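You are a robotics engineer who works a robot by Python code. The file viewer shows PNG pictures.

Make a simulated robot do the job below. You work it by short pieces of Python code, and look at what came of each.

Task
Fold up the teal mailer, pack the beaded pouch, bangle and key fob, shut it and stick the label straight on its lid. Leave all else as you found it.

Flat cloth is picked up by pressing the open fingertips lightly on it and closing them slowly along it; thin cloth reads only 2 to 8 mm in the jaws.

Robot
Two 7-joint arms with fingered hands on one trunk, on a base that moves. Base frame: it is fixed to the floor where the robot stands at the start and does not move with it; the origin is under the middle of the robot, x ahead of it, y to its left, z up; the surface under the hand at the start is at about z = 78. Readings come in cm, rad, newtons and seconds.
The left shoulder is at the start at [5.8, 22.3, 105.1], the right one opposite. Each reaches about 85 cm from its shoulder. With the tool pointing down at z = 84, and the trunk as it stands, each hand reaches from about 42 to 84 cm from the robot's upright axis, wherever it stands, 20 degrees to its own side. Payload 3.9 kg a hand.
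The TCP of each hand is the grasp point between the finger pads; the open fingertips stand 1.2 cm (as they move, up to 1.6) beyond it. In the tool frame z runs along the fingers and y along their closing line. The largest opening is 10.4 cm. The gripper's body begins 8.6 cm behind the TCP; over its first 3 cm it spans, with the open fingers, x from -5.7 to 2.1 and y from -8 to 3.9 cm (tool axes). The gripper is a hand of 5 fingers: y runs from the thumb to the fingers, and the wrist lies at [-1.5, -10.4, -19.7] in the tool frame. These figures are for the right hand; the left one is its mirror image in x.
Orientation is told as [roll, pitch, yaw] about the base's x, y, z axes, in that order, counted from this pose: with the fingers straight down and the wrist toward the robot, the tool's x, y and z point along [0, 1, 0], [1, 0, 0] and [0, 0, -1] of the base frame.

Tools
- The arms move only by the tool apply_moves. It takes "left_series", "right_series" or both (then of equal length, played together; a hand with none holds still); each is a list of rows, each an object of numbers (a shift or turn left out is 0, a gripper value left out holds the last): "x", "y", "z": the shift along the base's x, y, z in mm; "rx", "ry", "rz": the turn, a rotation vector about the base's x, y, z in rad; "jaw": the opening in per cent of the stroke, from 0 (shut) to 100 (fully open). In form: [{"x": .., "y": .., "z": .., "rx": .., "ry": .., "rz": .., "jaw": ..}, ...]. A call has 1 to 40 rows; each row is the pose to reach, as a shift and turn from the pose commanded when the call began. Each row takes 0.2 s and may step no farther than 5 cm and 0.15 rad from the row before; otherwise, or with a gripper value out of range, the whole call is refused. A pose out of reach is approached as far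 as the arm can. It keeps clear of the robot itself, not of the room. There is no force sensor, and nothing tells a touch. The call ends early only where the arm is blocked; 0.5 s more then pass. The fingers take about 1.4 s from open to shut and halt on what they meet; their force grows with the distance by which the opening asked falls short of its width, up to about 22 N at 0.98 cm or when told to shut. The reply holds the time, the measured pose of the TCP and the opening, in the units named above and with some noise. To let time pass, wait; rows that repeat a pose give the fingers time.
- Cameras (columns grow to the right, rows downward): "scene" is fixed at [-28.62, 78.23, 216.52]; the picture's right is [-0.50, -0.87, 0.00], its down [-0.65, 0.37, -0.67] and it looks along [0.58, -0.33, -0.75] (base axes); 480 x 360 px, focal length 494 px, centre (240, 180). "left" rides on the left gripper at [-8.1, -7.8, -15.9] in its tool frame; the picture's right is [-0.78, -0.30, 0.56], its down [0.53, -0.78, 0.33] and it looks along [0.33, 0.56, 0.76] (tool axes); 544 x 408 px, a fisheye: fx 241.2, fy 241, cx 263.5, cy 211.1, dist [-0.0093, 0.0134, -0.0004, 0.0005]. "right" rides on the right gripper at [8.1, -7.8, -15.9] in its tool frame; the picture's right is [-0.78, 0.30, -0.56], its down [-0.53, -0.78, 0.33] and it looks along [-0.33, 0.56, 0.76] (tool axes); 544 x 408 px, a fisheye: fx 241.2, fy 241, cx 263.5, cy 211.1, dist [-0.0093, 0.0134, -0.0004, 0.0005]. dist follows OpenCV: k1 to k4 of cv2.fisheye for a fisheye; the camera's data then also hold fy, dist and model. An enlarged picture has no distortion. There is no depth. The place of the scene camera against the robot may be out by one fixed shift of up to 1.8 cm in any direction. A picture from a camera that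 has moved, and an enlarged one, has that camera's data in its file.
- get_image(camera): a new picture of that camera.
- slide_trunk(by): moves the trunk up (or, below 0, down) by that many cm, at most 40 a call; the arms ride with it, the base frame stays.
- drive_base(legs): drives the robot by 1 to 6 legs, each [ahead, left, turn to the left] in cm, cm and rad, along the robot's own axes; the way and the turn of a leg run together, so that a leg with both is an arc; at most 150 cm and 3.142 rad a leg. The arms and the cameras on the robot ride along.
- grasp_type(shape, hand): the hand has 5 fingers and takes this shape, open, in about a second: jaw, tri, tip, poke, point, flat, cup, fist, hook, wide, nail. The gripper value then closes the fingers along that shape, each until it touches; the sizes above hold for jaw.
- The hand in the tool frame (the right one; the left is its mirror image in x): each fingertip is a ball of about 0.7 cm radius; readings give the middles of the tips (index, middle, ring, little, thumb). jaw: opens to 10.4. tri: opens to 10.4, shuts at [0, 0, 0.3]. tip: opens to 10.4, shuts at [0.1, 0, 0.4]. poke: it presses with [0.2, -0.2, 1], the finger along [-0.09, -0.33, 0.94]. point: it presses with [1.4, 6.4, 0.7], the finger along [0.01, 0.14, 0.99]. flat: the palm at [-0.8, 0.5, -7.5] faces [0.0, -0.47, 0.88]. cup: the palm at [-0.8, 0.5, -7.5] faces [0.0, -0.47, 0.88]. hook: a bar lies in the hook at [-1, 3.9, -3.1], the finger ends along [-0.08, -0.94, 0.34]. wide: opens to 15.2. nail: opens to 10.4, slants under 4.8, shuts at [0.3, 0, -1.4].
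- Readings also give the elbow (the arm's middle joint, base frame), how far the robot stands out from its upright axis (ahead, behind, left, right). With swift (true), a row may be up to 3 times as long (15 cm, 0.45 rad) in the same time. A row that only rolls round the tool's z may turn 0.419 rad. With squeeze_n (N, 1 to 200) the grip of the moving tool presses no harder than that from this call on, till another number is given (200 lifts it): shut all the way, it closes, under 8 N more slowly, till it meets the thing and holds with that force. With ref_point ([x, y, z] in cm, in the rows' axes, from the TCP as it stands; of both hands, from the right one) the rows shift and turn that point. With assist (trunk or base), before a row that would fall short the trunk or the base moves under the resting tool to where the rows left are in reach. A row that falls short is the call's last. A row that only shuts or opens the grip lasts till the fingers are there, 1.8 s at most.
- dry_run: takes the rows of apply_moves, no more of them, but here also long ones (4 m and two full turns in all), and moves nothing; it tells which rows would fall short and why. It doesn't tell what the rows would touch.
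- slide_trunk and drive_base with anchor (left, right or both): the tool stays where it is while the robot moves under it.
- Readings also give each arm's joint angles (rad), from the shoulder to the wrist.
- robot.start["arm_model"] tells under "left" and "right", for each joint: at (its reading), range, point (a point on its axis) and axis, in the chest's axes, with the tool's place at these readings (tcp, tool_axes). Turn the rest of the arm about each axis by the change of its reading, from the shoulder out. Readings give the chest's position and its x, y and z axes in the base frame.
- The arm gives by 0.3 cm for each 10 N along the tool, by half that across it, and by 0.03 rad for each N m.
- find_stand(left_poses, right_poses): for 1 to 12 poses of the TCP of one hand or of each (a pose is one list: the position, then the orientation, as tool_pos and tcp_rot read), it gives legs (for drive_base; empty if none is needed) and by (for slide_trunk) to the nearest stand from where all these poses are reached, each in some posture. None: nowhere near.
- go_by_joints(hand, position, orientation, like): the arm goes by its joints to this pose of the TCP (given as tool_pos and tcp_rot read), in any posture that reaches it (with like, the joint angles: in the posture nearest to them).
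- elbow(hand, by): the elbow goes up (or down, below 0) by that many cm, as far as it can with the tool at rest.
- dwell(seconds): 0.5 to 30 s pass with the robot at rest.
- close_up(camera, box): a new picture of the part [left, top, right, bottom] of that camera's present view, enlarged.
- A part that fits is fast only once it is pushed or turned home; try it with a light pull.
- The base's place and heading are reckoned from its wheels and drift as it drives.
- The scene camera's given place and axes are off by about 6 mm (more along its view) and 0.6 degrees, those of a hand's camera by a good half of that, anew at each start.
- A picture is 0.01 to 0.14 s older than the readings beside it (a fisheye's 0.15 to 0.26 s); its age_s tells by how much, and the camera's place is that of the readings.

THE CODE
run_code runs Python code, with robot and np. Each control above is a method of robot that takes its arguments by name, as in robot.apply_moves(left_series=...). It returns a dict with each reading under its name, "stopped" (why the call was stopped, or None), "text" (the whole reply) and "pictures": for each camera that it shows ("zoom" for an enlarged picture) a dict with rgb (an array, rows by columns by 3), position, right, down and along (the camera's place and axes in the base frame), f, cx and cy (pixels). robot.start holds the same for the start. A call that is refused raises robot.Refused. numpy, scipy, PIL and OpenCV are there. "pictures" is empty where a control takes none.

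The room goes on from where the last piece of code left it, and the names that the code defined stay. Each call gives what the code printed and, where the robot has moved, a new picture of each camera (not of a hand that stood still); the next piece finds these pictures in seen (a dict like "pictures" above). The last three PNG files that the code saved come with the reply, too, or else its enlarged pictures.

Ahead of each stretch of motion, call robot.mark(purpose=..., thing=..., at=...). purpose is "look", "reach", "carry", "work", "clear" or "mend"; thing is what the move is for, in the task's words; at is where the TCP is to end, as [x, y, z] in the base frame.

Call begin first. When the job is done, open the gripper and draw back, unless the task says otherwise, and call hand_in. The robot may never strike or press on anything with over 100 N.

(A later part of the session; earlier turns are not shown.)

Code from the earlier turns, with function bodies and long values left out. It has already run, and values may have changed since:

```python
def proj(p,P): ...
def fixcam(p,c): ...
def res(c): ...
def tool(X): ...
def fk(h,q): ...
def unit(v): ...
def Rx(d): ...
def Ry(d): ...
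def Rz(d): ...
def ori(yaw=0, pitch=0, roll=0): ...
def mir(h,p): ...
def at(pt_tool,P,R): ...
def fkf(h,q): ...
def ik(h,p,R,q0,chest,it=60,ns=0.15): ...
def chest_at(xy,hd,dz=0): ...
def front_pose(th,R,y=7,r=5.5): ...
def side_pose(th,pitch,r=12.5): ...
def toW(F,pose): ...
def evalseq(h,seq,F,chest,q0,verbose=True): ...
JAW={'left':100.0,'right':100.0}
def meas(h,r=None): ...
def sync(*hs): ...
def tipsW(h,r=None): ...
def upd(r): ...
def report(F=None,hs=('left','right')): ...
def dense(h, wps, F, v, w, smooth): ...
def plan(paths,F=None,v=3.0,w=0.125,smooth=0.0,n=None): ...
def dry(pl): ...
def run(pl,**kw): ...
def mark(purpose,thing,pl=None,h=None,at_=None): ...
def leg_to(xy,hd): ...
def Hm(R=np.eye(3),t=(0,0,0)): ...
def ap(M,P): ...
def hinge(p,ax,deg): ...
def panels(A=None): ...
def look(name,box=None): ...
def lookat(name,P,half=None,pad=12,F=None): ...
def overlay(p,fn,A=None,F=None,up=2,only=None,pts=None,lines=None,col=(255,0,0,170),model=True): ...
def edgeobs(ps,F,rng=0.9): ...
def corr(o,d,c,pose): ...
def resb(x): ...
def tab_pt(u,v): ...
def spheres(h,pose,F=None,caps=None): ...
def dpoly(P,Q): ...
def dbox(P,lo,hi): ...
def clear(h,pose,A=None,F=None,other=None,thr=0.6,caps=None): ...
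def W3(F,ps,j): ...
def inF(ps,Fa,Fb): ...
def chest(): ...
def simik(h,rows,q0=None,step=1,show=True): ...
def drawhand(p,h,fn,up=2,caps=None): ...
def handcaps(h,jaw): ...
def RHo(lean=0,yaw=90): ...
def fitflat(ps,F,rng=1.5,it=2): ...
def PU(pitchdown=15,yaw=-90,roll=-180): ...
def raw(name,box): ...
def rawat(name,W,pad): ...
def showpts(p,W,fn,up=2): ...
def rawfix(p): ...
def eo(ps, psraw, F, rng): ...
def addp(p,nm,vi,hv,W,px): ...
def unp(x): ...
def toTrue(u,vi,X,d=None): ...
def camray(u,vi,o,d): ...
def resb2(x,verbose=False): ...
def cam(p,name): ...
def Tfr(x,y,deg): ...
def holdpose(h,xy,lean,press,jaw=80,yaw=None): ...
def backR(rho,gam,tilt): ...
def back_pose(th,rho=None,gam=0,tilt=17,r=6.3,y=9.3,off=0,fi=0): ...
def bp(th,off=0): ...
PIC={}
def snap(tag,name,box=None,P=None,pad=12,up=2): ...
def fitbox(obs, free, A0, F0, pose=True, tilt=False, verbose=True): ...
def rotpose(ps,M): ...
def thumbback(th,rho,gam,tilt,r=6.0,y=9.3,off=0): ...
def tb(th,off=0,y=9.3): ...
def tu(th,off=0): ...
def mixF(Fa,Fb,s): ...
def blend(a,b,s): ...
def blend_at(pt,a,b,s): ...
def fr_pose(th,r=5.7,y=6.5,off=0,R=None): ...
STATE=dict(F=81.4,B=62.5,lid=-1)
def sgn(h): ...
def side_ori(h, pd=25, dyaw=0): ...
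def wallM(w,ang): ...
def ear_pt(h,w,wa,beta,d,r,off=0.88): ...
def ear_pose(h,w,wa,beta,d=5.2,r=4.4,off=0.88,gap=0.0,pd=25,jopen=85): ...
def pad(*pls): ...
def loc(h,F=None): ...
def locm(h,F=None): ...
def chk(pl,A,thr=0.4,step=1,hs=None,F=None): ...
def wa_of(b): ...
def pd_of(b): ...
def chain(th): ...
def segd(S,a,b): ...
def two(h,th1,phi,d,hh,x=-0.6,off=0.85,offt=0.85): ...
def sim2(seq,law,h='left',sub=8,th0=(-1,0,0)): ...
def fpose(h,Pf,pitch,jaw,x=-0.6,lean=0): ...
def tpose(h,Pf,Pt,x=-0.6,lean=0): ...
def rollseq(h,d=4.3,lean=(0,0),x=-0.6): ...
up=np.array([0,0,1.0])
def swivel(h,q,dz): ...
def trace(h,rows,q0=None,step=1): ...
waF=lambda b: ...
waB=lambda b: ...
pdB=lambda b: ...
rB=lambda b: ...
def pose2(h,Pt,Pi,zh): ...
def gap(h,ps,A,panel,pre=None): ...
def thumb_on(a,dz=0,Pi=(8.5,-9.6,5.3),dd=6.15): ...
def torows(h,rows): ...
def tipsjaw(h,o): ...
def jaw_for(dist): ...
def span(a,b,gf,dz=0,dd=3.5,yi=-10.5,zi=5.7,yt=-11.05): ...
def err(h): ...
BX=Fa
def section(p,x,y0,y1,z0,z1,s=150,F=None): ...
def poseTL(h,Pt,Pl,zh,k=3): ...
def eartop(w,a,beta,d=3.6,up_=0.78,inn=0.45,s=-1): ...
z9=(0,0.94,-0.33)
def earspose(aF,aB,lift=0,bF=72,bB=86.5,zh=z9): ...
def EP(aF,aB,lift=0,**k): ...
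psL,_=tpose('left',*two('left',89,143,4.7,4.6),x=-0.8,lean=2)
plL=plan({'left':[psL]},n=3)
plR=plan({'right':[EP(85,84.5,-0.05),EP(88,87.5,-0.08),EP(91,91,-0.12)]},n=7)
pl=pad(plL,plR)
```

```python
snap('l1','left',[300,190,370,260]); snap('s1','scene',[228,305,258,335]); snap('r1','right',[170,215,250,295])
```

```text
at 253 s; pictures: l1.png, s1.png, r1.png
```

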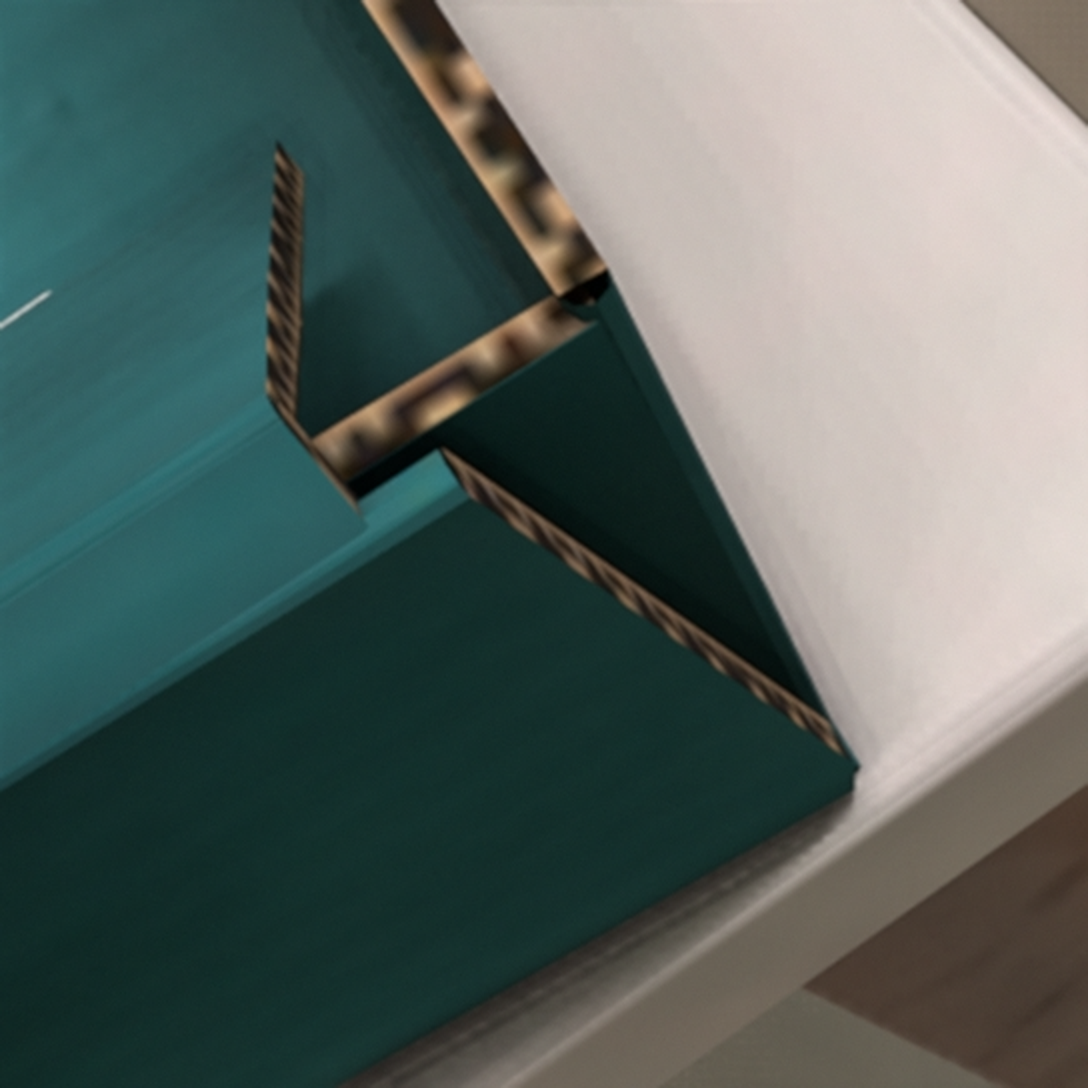

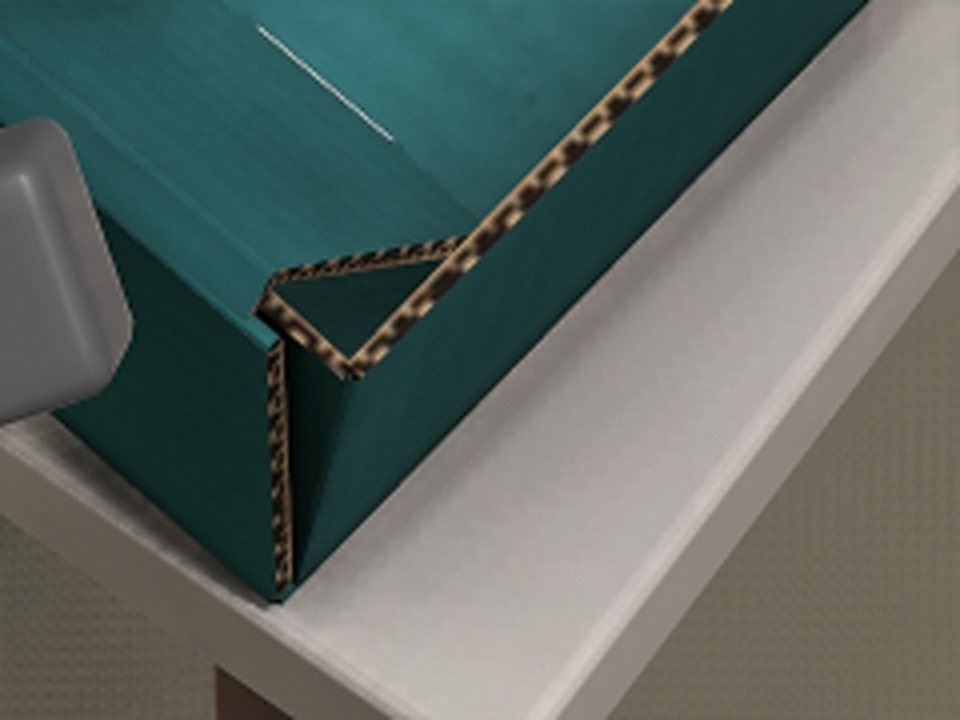

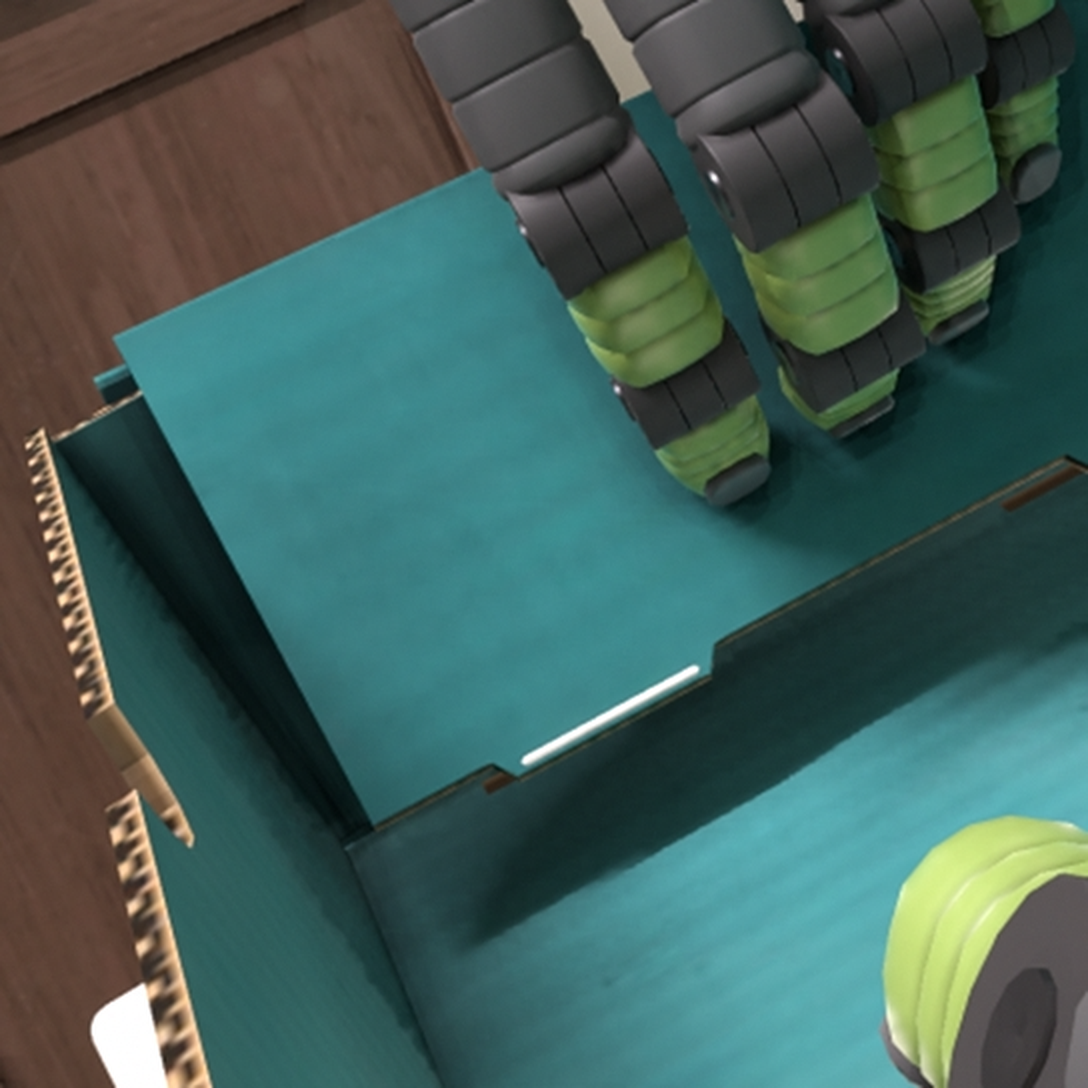

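```python
snap('s1','scene',[248,222,288,268]); snap('l1','left',[130,70,260,190])
tw=BX.l(tipsW('right')); print(tw.round(2))
pts=[eartop('F',83,72,d=d,up_=0,inn=0) for d in (2.5,3.5,4.5)]+[eartop('B',82,86.5,d=d,up_=0,inn=0) for d in (2.5,3.5,4.5)]+[tw[4],tw[3]]
print(np.round(pts,2))
overlay(PIC['s1'],'o0.png',STATE,pts=pts,only=['eFR','eBR'])
overlay(PIC['l1'],'o1.png',STATE,pts=pts,only=['eFR','eBR'])
```

```text
[[  0.37  -8.85  10.82]
 [  1.43  -9.04   9.48]
 [  2.48  -9.49   8.29]
 [  3.88 -10.67   7.51]
 [ -3.72 -11.7    7.77]]
[[ -5.97 -12.07   7.12]
 [ -5.01 -12.38   7.17]
 [ -4.06 -12.69   7.22]
 [  5.97 -11.45   7.17]
 [  4.98 -11.51   7.24]
 [  3.98 -11.57   7.31]
 [ -3.72 -11.7    7.77]
 [  3.88 -10.67   7.51]]
at 253 s; pictures: l1.png, o0.png, o1.png
```

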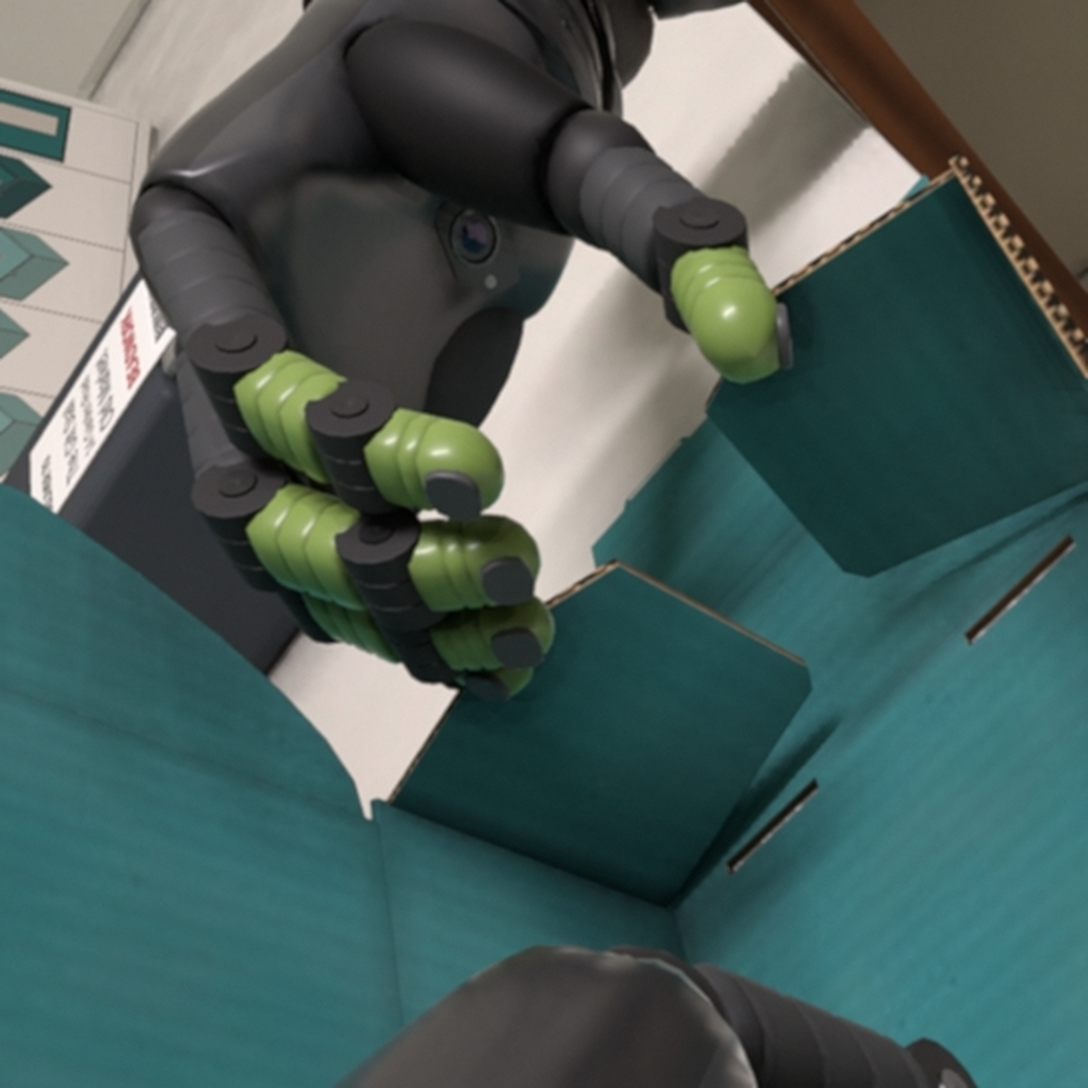

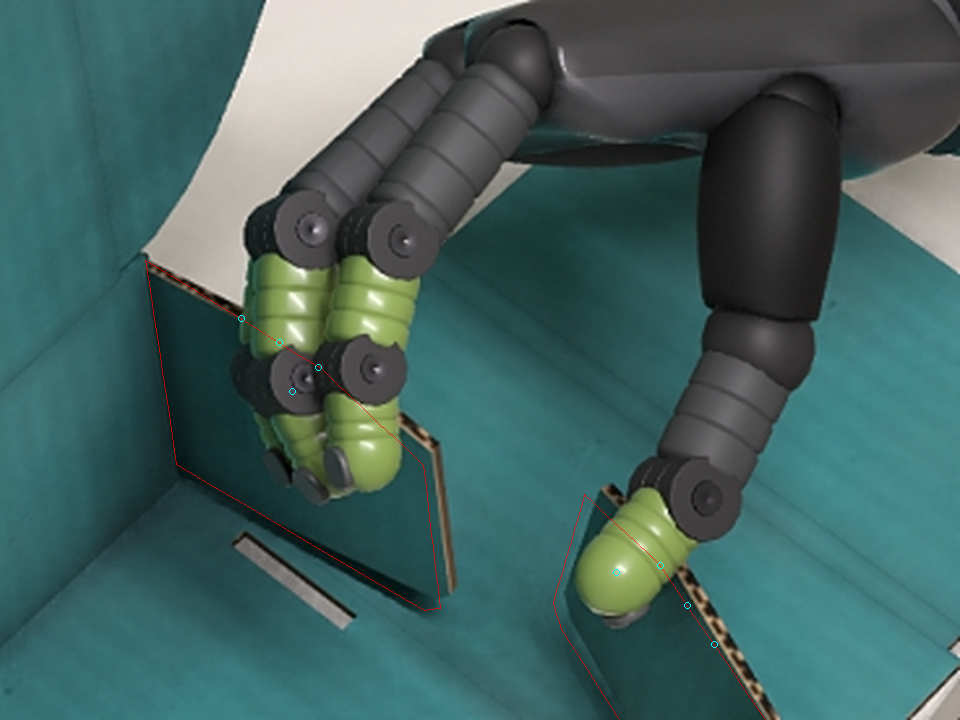

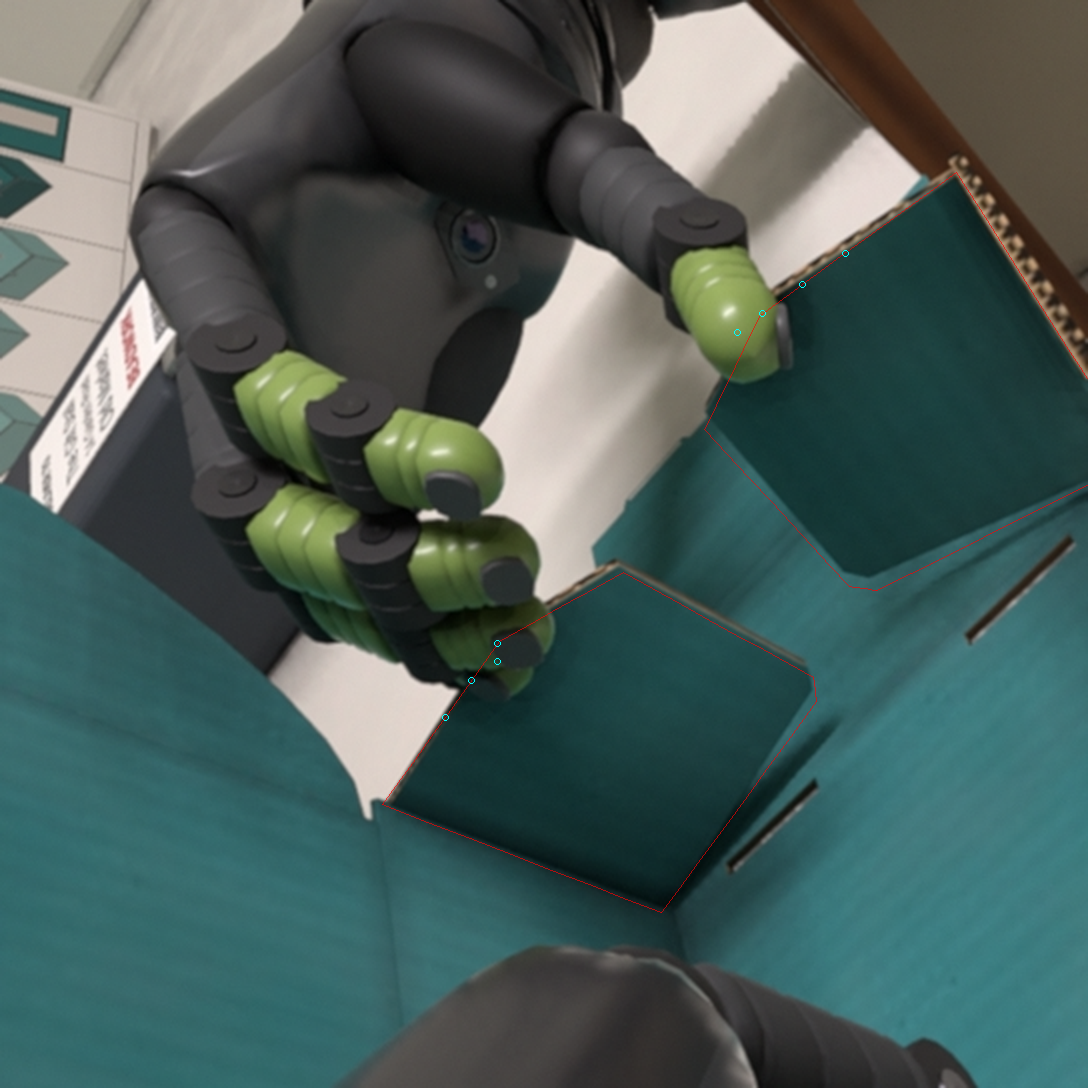

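```python
STATE.update(eFR=68,eBR=83)
cor=np.array([0.12,0.05,0.0])
def EP(aF,aB,lift=0,d=3.3):
    p,R,j=poseTL('right',eartop('F',aF,68,d=d,inn=0.2)+up*lift,eartop('B',aB,83,d=d,up_=0.78,inn=0.05)+up*lift,z9); return (p+cor,R,j)
pa=plan({'right':[EP(85,84,0.45),EP(83,82,0.3),EP(83,82,-0.25)]},n=5)
pb=plan({'right':[EP(83,82,-0.25),EP(84,83,-0.35),EP(88,87.5,-0.42),EP(92,92,-0.45)]},n=8)
for a in (pa,pb):
    for p,R,j in a['right']:
        P=BX.l(p+tipsjaw('right',j*0.104)@R.T); print(round(j,1),P[[4,3]].round(2).tolist())
    print()
wl=[tpose('left',*two('left',89,phi,4.7,4.7),x=-0.8,lean=2)[0] for phi in (130,116)]
pc=plan({'left':wl},n=4)
chk(pc,None)
```

```text
48.5 [[-3.82, -11.95, 7.52], [4.16, -11.03, 7.52]]
57.7 [[-4.23, -12.12, 7.79], [4.54, -11.23, 7.87]]
67.0 [[-4.66, -12.25, 8.11], [4.92, -11.46, 8.19]]
76.3 [[-5.09, -12.3, 8.26], [5.32, -11.6, 8.32]]
78.4 [[-5.18, -12.3, 7.69], [5.42, -11.6, 7.75]]

48.4 [[-3.81, -11.94, 7.39], [4.15, -11.0, 7.4]]
57.5 [[-4.2, -12.09, 7.44], [4.53, -11.16, 7.53]]
66.6 [[-4.62, -12.2, 7.52], [4.91, -11.33, 7.64]]
75.7 [[-5.05, -12.28, 7.65], [5.3, -11.54, 7.73]]
72.0 [[-4.91, -12.31, 7.48], [5.12, -11.6, 7.54]]
62.9 [[-4.53, -12.3, 7.31], [4.7, -11.6, 7.34]]
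53.8 [[-4.16, -12.31, 7.13], [4.28, -11.6, 7.15]]
49.2 [[-3.99, -12.3, 7.05], [4.08, -11.6, 7.04]]
at 253 s; pictures: none, as the robot has not moved
```

```python
mark('mend','teal mailer ears',pa)
r=run(pa); e1=err('right'); print(e1, BX.l(tipsW('right'))[[4,3]].round(2))
pb=plan({'right':[EP(84,83,-0.35),EP(88,87.5,-0.42),EP(92,92,-0.45)]},n=7)
pb={'right':[pb['right'][0]]*2+pb['right']}
pl=pad(pb,pc)
mark('work','teal mailer walls',pl,h='right')
r=run(pl); report()
snap('s0','scene',[195,215,315,345]); snap('l0','left',[60,0,400,330])
overlay(PIC['s0'],'o0.png',dict(STATE,F=90,B=90))
```

```text
[ 0.008 -0.043  0.05 ] [[ -5.19 -12.34   7.68]
 [  5.65 -11.3    7.73]]
t 257.1 stopped None
left tcp [-1.    9.36  5.73] err [ 0.07 -0.21 -0.21] [ 0.01  -0.002  0.001] open 4.71 jaw q [ 1.02  0.47 -0.55  1.53  1.64 -1.54 -0.98] elbow [-26.  35.   9.]
   tips [[-1.57, 6.27, 6.18], [0.11, 6.26, 6.23], [1.78, 6.49, 6.66], [3.32, 6.66, 7.99], [-0.98, 12.33, 4.53]]
right tcp [ -1.29 -11.12   8.82] err [-0.01 -0.01  0.21] [-0.001  0.003 -0.01 ] open 4.51 wide q [ 0.43  0.32  0.09  1.76  1.74 -1.26 -0.09] elbow [-31. -36.  -2.]
   tips [[0.71, -9.34, 10.61], [1.67, -9.66, 9.27], [2.84, -10.04, 8.11], [4.22, -11.19, 7.27], [-3.59, -11.93, 7.65]]
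at 258 s; pictures: scene, right, left, s0.png, l0.png, o0.png
```

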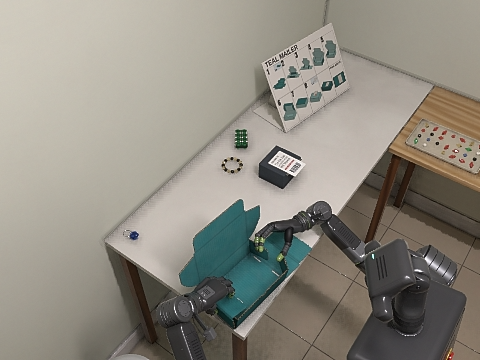

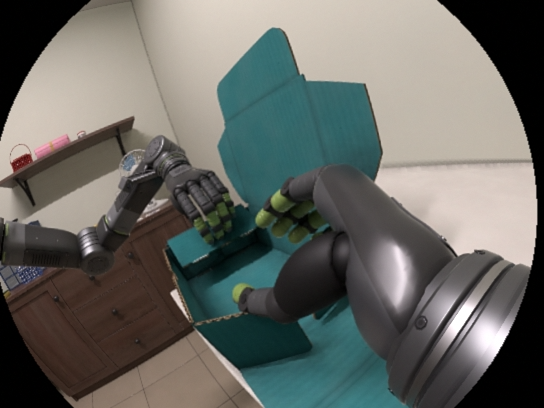

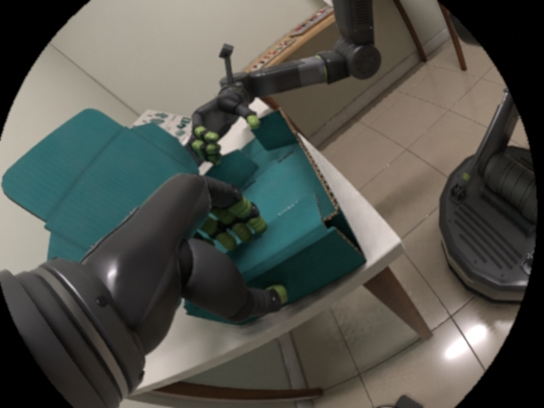

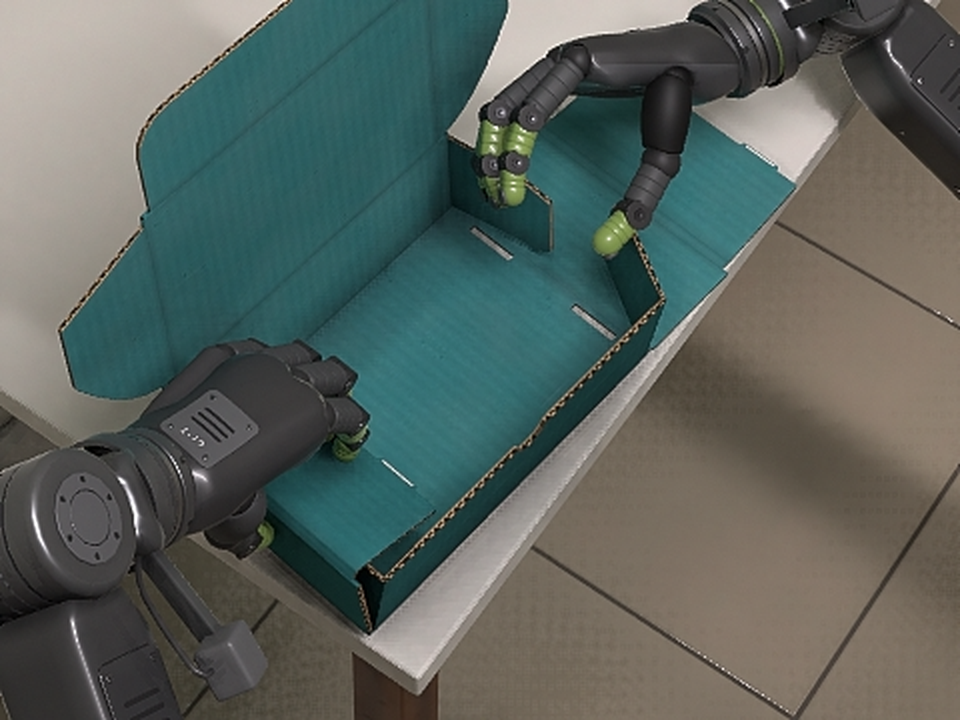

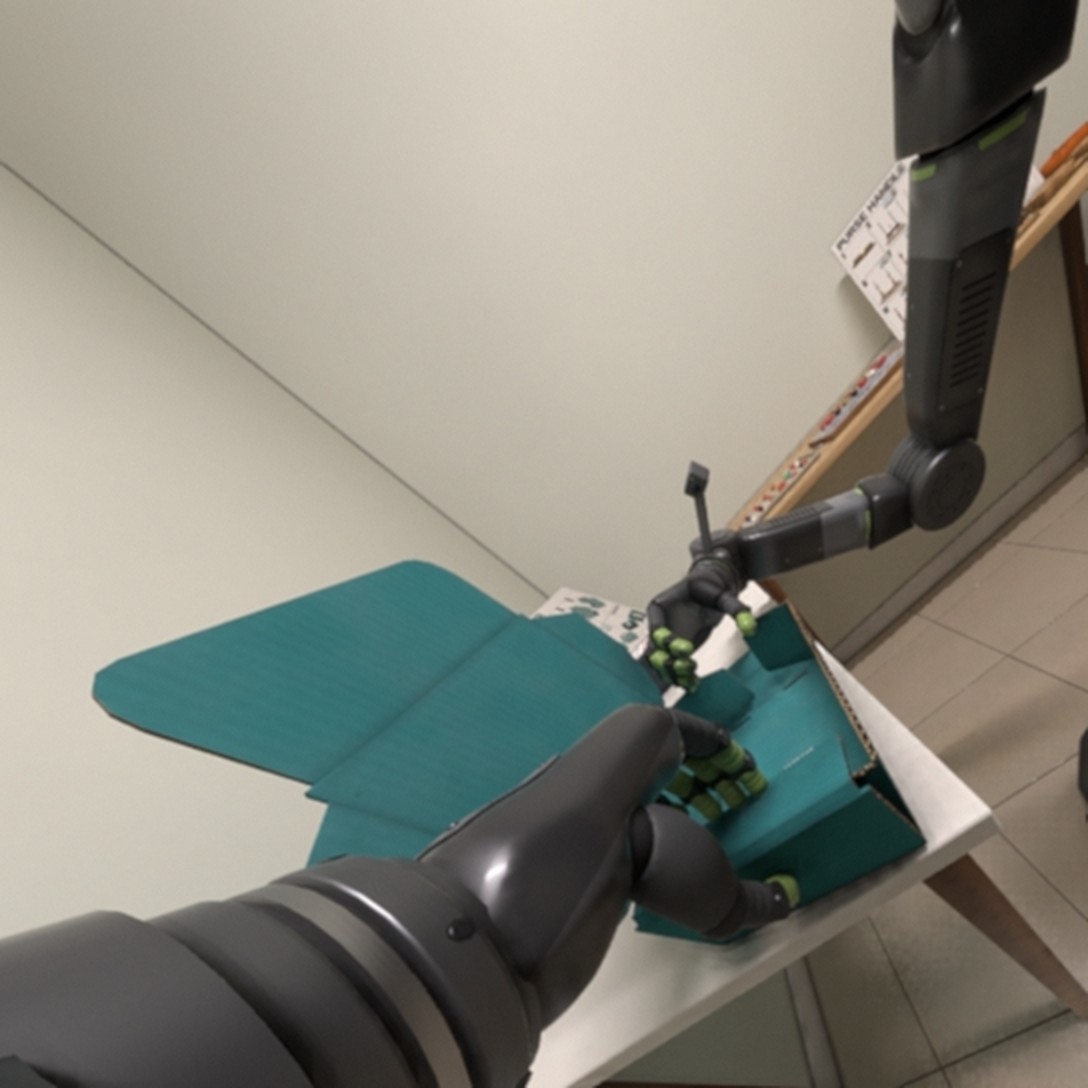

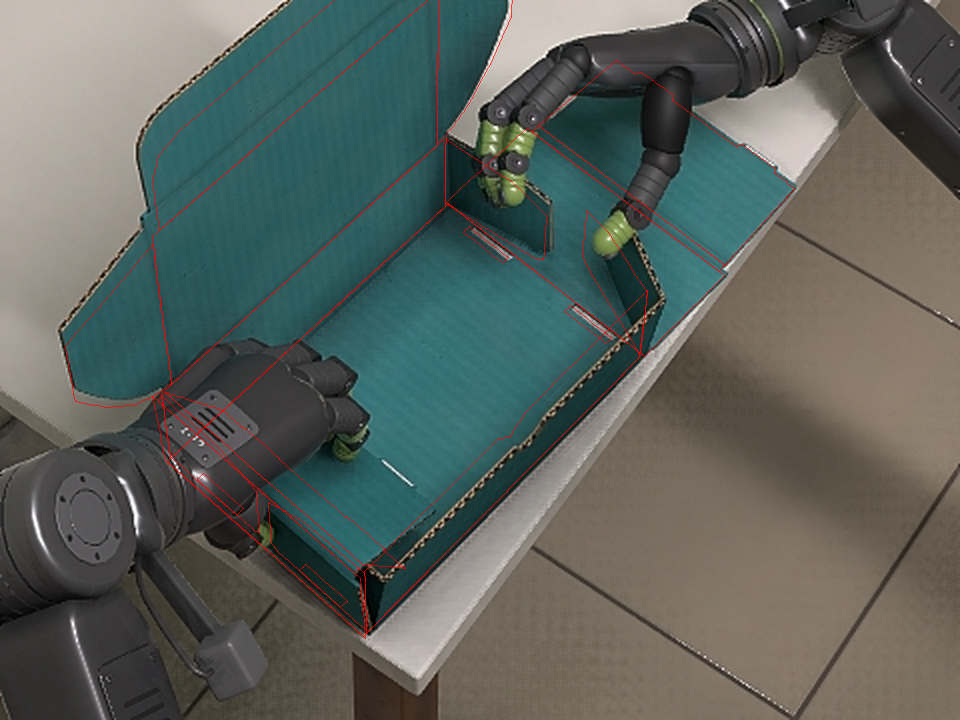

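```python
_tj0=tipsjaw
def tipsjaw(h,o):
    t=_tj0(h,o).copy(); s=o/10.4
    if s<1: t[3,2]+=0.42*4*s*(1-s)
    return t
STATE.update(eFR=60,eBR=80,B=88,oL=88,sL=47,iL=70)
p,R=loc('right'); tp=tipsjaw('right',JAW['right']*0.104); print((p+tp@R.T).round(2), R[:,2].round(2))
PL=(p+tp@R.T)[3]
way=[((-4.3,-12.2,8.7),PL),((-7,-11.8,8.9),PL),((-9.7,-11.0,8.4),PL),((-9.75,-10.4,6.5),PL),((-8.15,-10.4,6.4),PL+[-0.25,0,-0.08])]
ws=[poseTL('right',a,b,z9) for a,b in way]
for w_ in ws:
    print(round(w_[2]),w_[0].round(1),(w_[0]+w_[1]@np.array([-1.5,-10.4,-19.7])).round(1),clear('right',W3(BX,w_[:2],w_[2]),STATE,thr=0.7))
pl=plan({'right':ws},v=2.0,w=0.08); print(len(pl['right']))
for p,R,j in pl['right']:
    P=BX.l(p+tipsjaw('right',j*0.104)@R.T); print(round(j,1),P[[4,3]].round(2).tolist())
print(dry(pl))
```

```text
[[  0.86  -9.34  10.45]
 [  1.76  -9.5    9.02]
 [  2.85 -10.01   7.82]
 [  3.95 -11.23   6.91]
 [ -3.99 -12.3    7.05]] [-0.3   0.9  -0.32]
55 [ -1.  -11.    9.7] [ -3.1 -33.2  10.8] ['eBR:f3d -0.7']
85 [ -2.1 -10.4   9.8] [ -6.3 -32.2  12.3] ['eBR:f3d -0.7']
113 [-3.3 -9.4  9.4] [ -9.7 -30.6  12.5] ['eBR:f3d -0.7']
113 [-3.5 -9.   8.3] [-11.1 -29.9  10.6] ['F:td 0.3', 'eFR:td 0.4', 'eBR:f3d -0.8']
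93 [-3.  -9.5  8.3] [-10.3 -30.5  10.1] ['F:td -0.8', 'eFR:td -0.6', 'eBR:f3d -0.8']
12
50.3 [[-4.05, -12.29, 7.33], [3.97, -11.22, 6.91]]
52.2 [[-4.16, -12.25, 7.86], [3.98, -11.22, 6.91]]
54.0 [[-4.25, -12.22, 8.4], [3.97, -11.22, 6.91]]
61.2 [[-4.86, -12.14, 8.72], [3.95, -11.18, 6.92]]
74.3 [[-6.05, -11.97, 8.8], [3.95, -11.17, 6.92]]
87.4 [[-7.27, -11.7, 8.84], [3.96, -11.2, 6.91]]
100.5 [[-8.52, -11.23, 8.58], [4.01, -11.16, 6.93]]
113.3 [[-9.7, -10.99, 8.38], [3.95, -11.23, 6.91]]
113.3 [[-9.74, -10.68, 7.39], [3.97, -11.23, 6.9]]
112.2 [[-9.67, -10.39, 6.49], [3.94, -11.22, 6.91]]
99.1 [[-8.66, -10.31, 6.39], [3.81, -11.21, 6.88]]
92.5 [[-8.15, -10.4, 6.4], [3.7, -11.23, 6.83]]
dry 12 every row is in reach
right fingertips at the last pose, as now bent (base frame): [[41.5, 32.2, 87.9], [42.3, 31.9, 86.4], [43.2, 31.3, 85.2], [44.4, 30.1, 84.3], [36.3, 28.9, 85.3]]
{'stopped': None, 'text': 'every row is in reach\nright fingertips at the last pose, as now bent (base frame): [[41.5, 32.2, 87.9], [42.3, 31.9, 86.4], [43.2, 31.3, 85.2], [44.4, 30.1, 84.3], [36.3, 28.9, 85.3]]', 'every row is in reach': '', 'right fingertips at the last pose, as now bent (base frame)': [[41.5, 32.2, 87.9], [42.3, 31.9, 86.4], [43.2, 31.3, 85.2], [44.4, 30.1, 84.3], [36.3, 28.9, 85.3]], 'pictures': {}}
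at 258 s; pictures: scene
```

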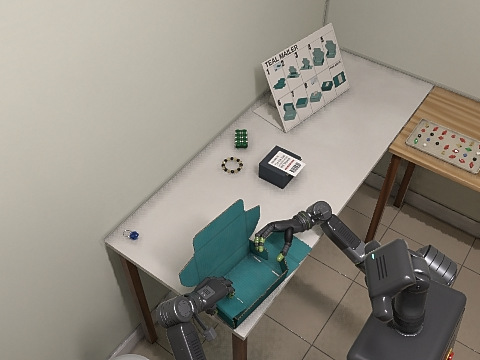

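```python
pl=plan({'right':ws},v=2.0,w=0.08,n=14)
mark('work','teal mailer front wall',pl)
r=run(pl); report()
snap('s0','scene',[195,215,315,345]); snap('l0','left',[200,130,350,280])
overlay(PIC['s0'],'o0.png',dict(STATE,F=90,B=90))
```

```text
t 261.1 stopped None
left tcp [-0.86  9.4   5.76] err [ 0.2  -0.17 -0.18] [ 0.01  -0.002 -0.001] open 4.71 jaw q [ 1.02  0.47 -0.55  1.53  1.64 -1.54 -0.98] elbow [-26.  35.   9.]
   tips [[-1.44, 6.31, 6.21], [0.24, 6.3, 6.26], [1.92, 6.53, 6.69], [3.46, 6.7, 8.02], [-0.82, 12.28, 4.58]]
right tcp [-3.07 -9.41  8.39] err [-0.08  0.07  0.1 ] [-0.003  0.005 -0.004] open 8.82 wide q [ 0.24  0.32  0.06  2.06  1.42 -0.99  0.26] elbow [-37. -36.  -4.]
   tips [[1.1, -7.8, 10.31], [2.15, -8.32, 8.88], [3.01, -9.07, 7.75], [3.68, -11.18, 6.88], [-7.11, -9.76, 6.96]]
at 261 s; pictures: scene, right, s0.png, l0.png, o0.png
```

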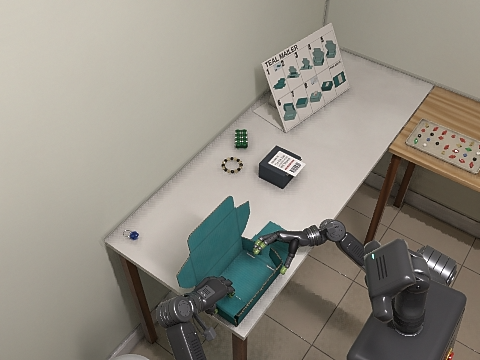

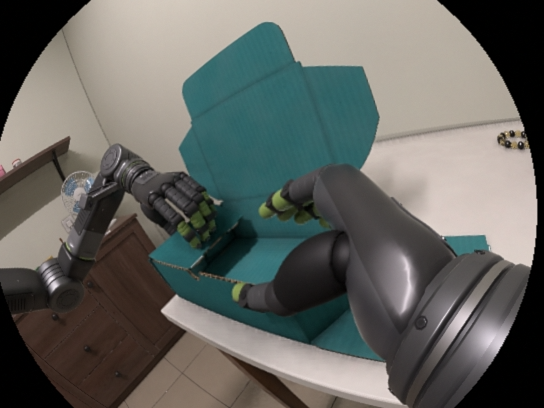

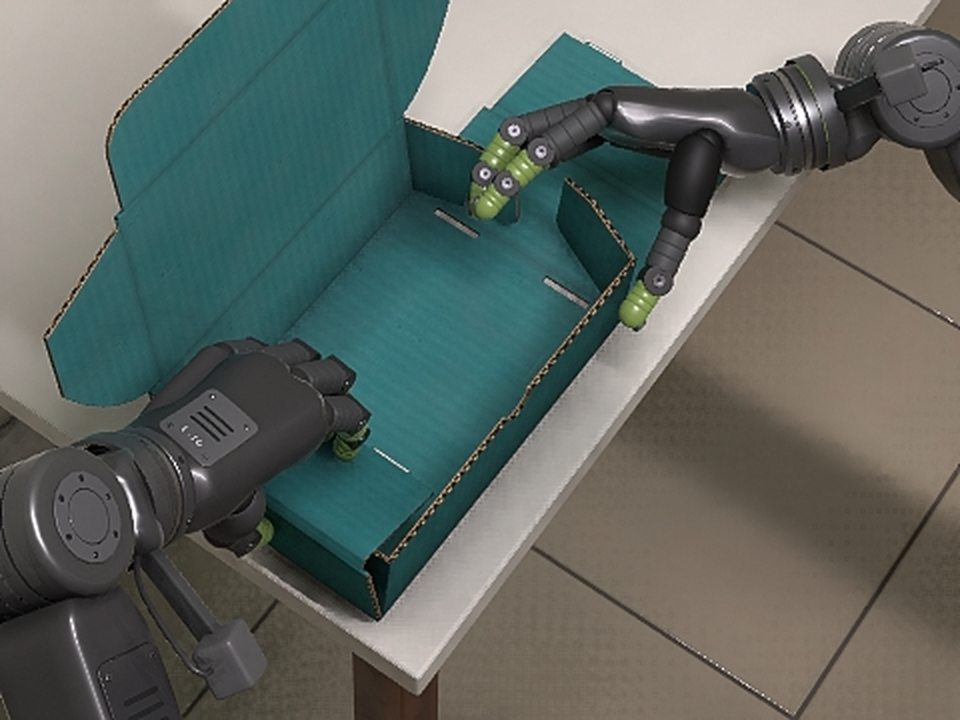

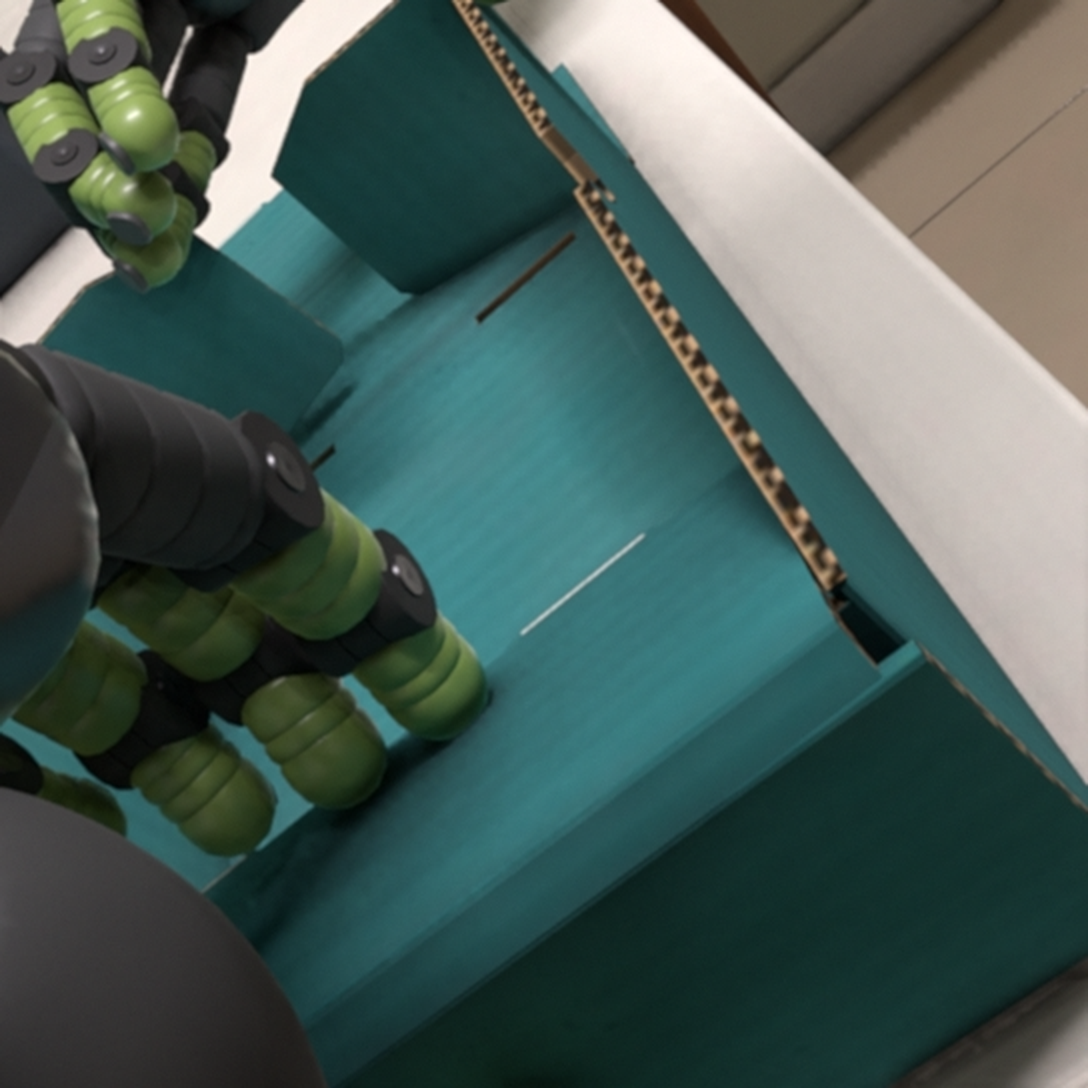

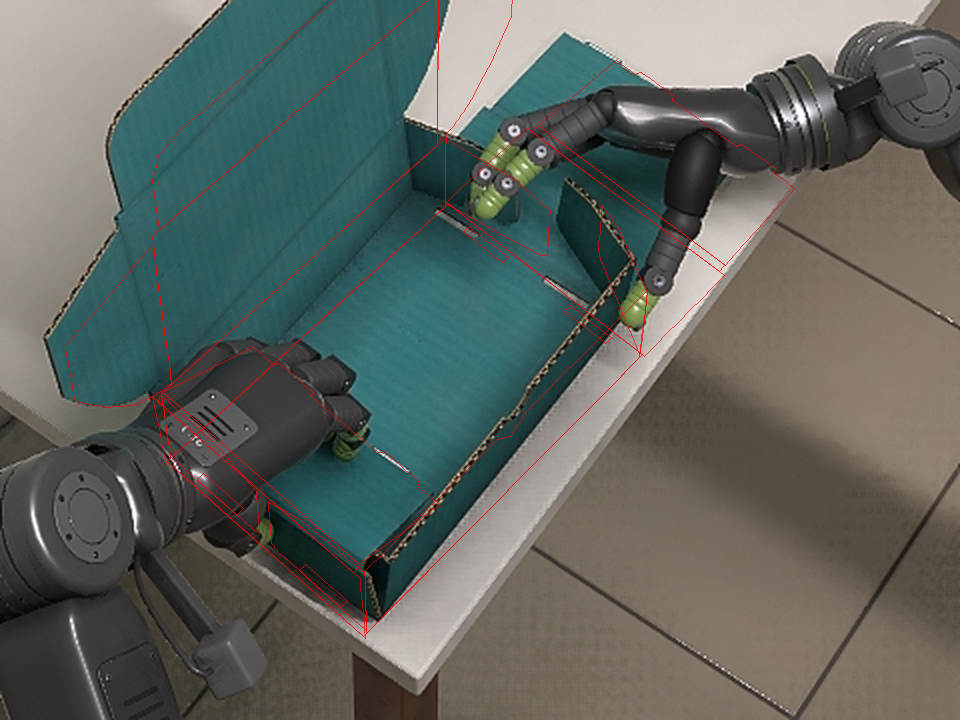

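```python
obs=[('s0','F',2,390,562),('s0','F',6,634,260),('s0','B',3,405,118),('s0','lid',2,116,218),('s0','dL',5,45,338),('s0','oL',0,380,618),('s0','eFR',3,569,180),('s0','iR',2,566,33)]
Q=panels(STATE)
for tag,n,i,u,v in obs:
    print(n,i,(proj(PIC[tag],BX.w(Q[n][i])[None])[0]*2).round(),(u,v),Q[n][i].round(1))
print(Q['dL'].round(1)); print(Q['iR'].round(1))
```

```text
F 2 [377. 583.] (390, 562) [-8.4 11.3  7.2]
F 6 [660. 301.] (634, 260) [ -8.4 -11.3   7.2]
B 3 [443. 135.] (405, 118) [  7.7 -11.3   7.2]
lid 2 [142. 228.] (116, 218) [ 8.3 10.6 21.7]
dL 5 [ 56. 339.] (45, 338) [ 8.2 16.8 18.9]
oL 0 [366. 638.] (380, 618) [-7.6 11.6  0.1]
eFR 3 [612. 206.] (569, 180) [ -2.1 -14.8   6.2]
iR 2 [616.  60.] (566, 33) [  7.  -26.4   0.1]
[[ 7.8 10.6  7.4]
 [ 7.8 11.7  7.6]
 [ 7.8 13.2  8.5]
 [ 7.9 15.  10.6]
 [ 8.  16.8 13.5]
 [ 8.2 16.8 18.9]
 [ 8.2 10.6 21. ]]
[[ -7.2 -19.4   0.1]
 [  7.2 -19.4   0.1]
 [  7.  -26.4   0.1]
 [  5.4 -26.4   0.1]
 [  5.2 -26.8   0.1]
 [  2.6 -26.8   0.1]
 [  2.5 -26.4   0.1]
 [ -2.5 -26.4   0.1]
 [ -2.6 -26.8   0.1]
 [ -5.2 -26.8   0.1]
 [ -5.4 -26.4   0.1]
 [ -7.  -26.4   0.1]]
at 261 s; pictures: none, as the robot has not moved
```

```python
obs=[('s0','F',2,390,562),('s0','F',6,634,260),('s0','B',3,405,118),('s0','lid',2,116,218),('s0','dL',5,45,338),('s0','oL',0,380,618),('s0','eFR',3,569,180),('s0','iR',2,566,33),('s0','eFR',2,556,232)]
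A,Fn=fitbox(obs,['F','B','eFR'],STATE,BX)
overlay(PIC['s0'],'o0.png',A,Fn); overlay(PIC['l0'],'o1.png',A,Fn)
snap('r0','right',[120,150,380,380]); overlay(PIC['r0'],'o2.png',A,Fn)
print(Fn.l(tipsW('right')).round(2)); print(Fn.l(tipsW('left')).round(2))
```

```text
s0 F 2 0.11;  s0 F 6 0.13;  s0 B 3 0.14;  s0 lid 2 0.12;  s0 dL 5 0.13;  s0 oL 0 0.28;  s0 eFR 3 0.24;  s0 iR 2 0.12;  s0 eFR 2 0.51;
pose in T [ 10.8  -13.01  -0.04] -1.5 tilt [ 0. -0.] {'F': np.float64(86.3), 'B': np.float64(84.5), 'eFR': np.float64(67.9)}
[[ -0.67  -7.38  10.31]
 [  0.32  -8.     8.88]
 [  1.11  -8.83   7.75]
 [  1.57 -10.99   6.88]
 [ -9.03  -8.53   6.96]]
[[-1.82  6.92  6.21]
 [-0.15  6.74  6.27]
 [ 1.54  6.8   6.69]
 [ 3.09  6.82  8.02]
 [-0.62 12.79  4.59]]
at 261 s; pictures: o1.png, r0.png, o2.png
```

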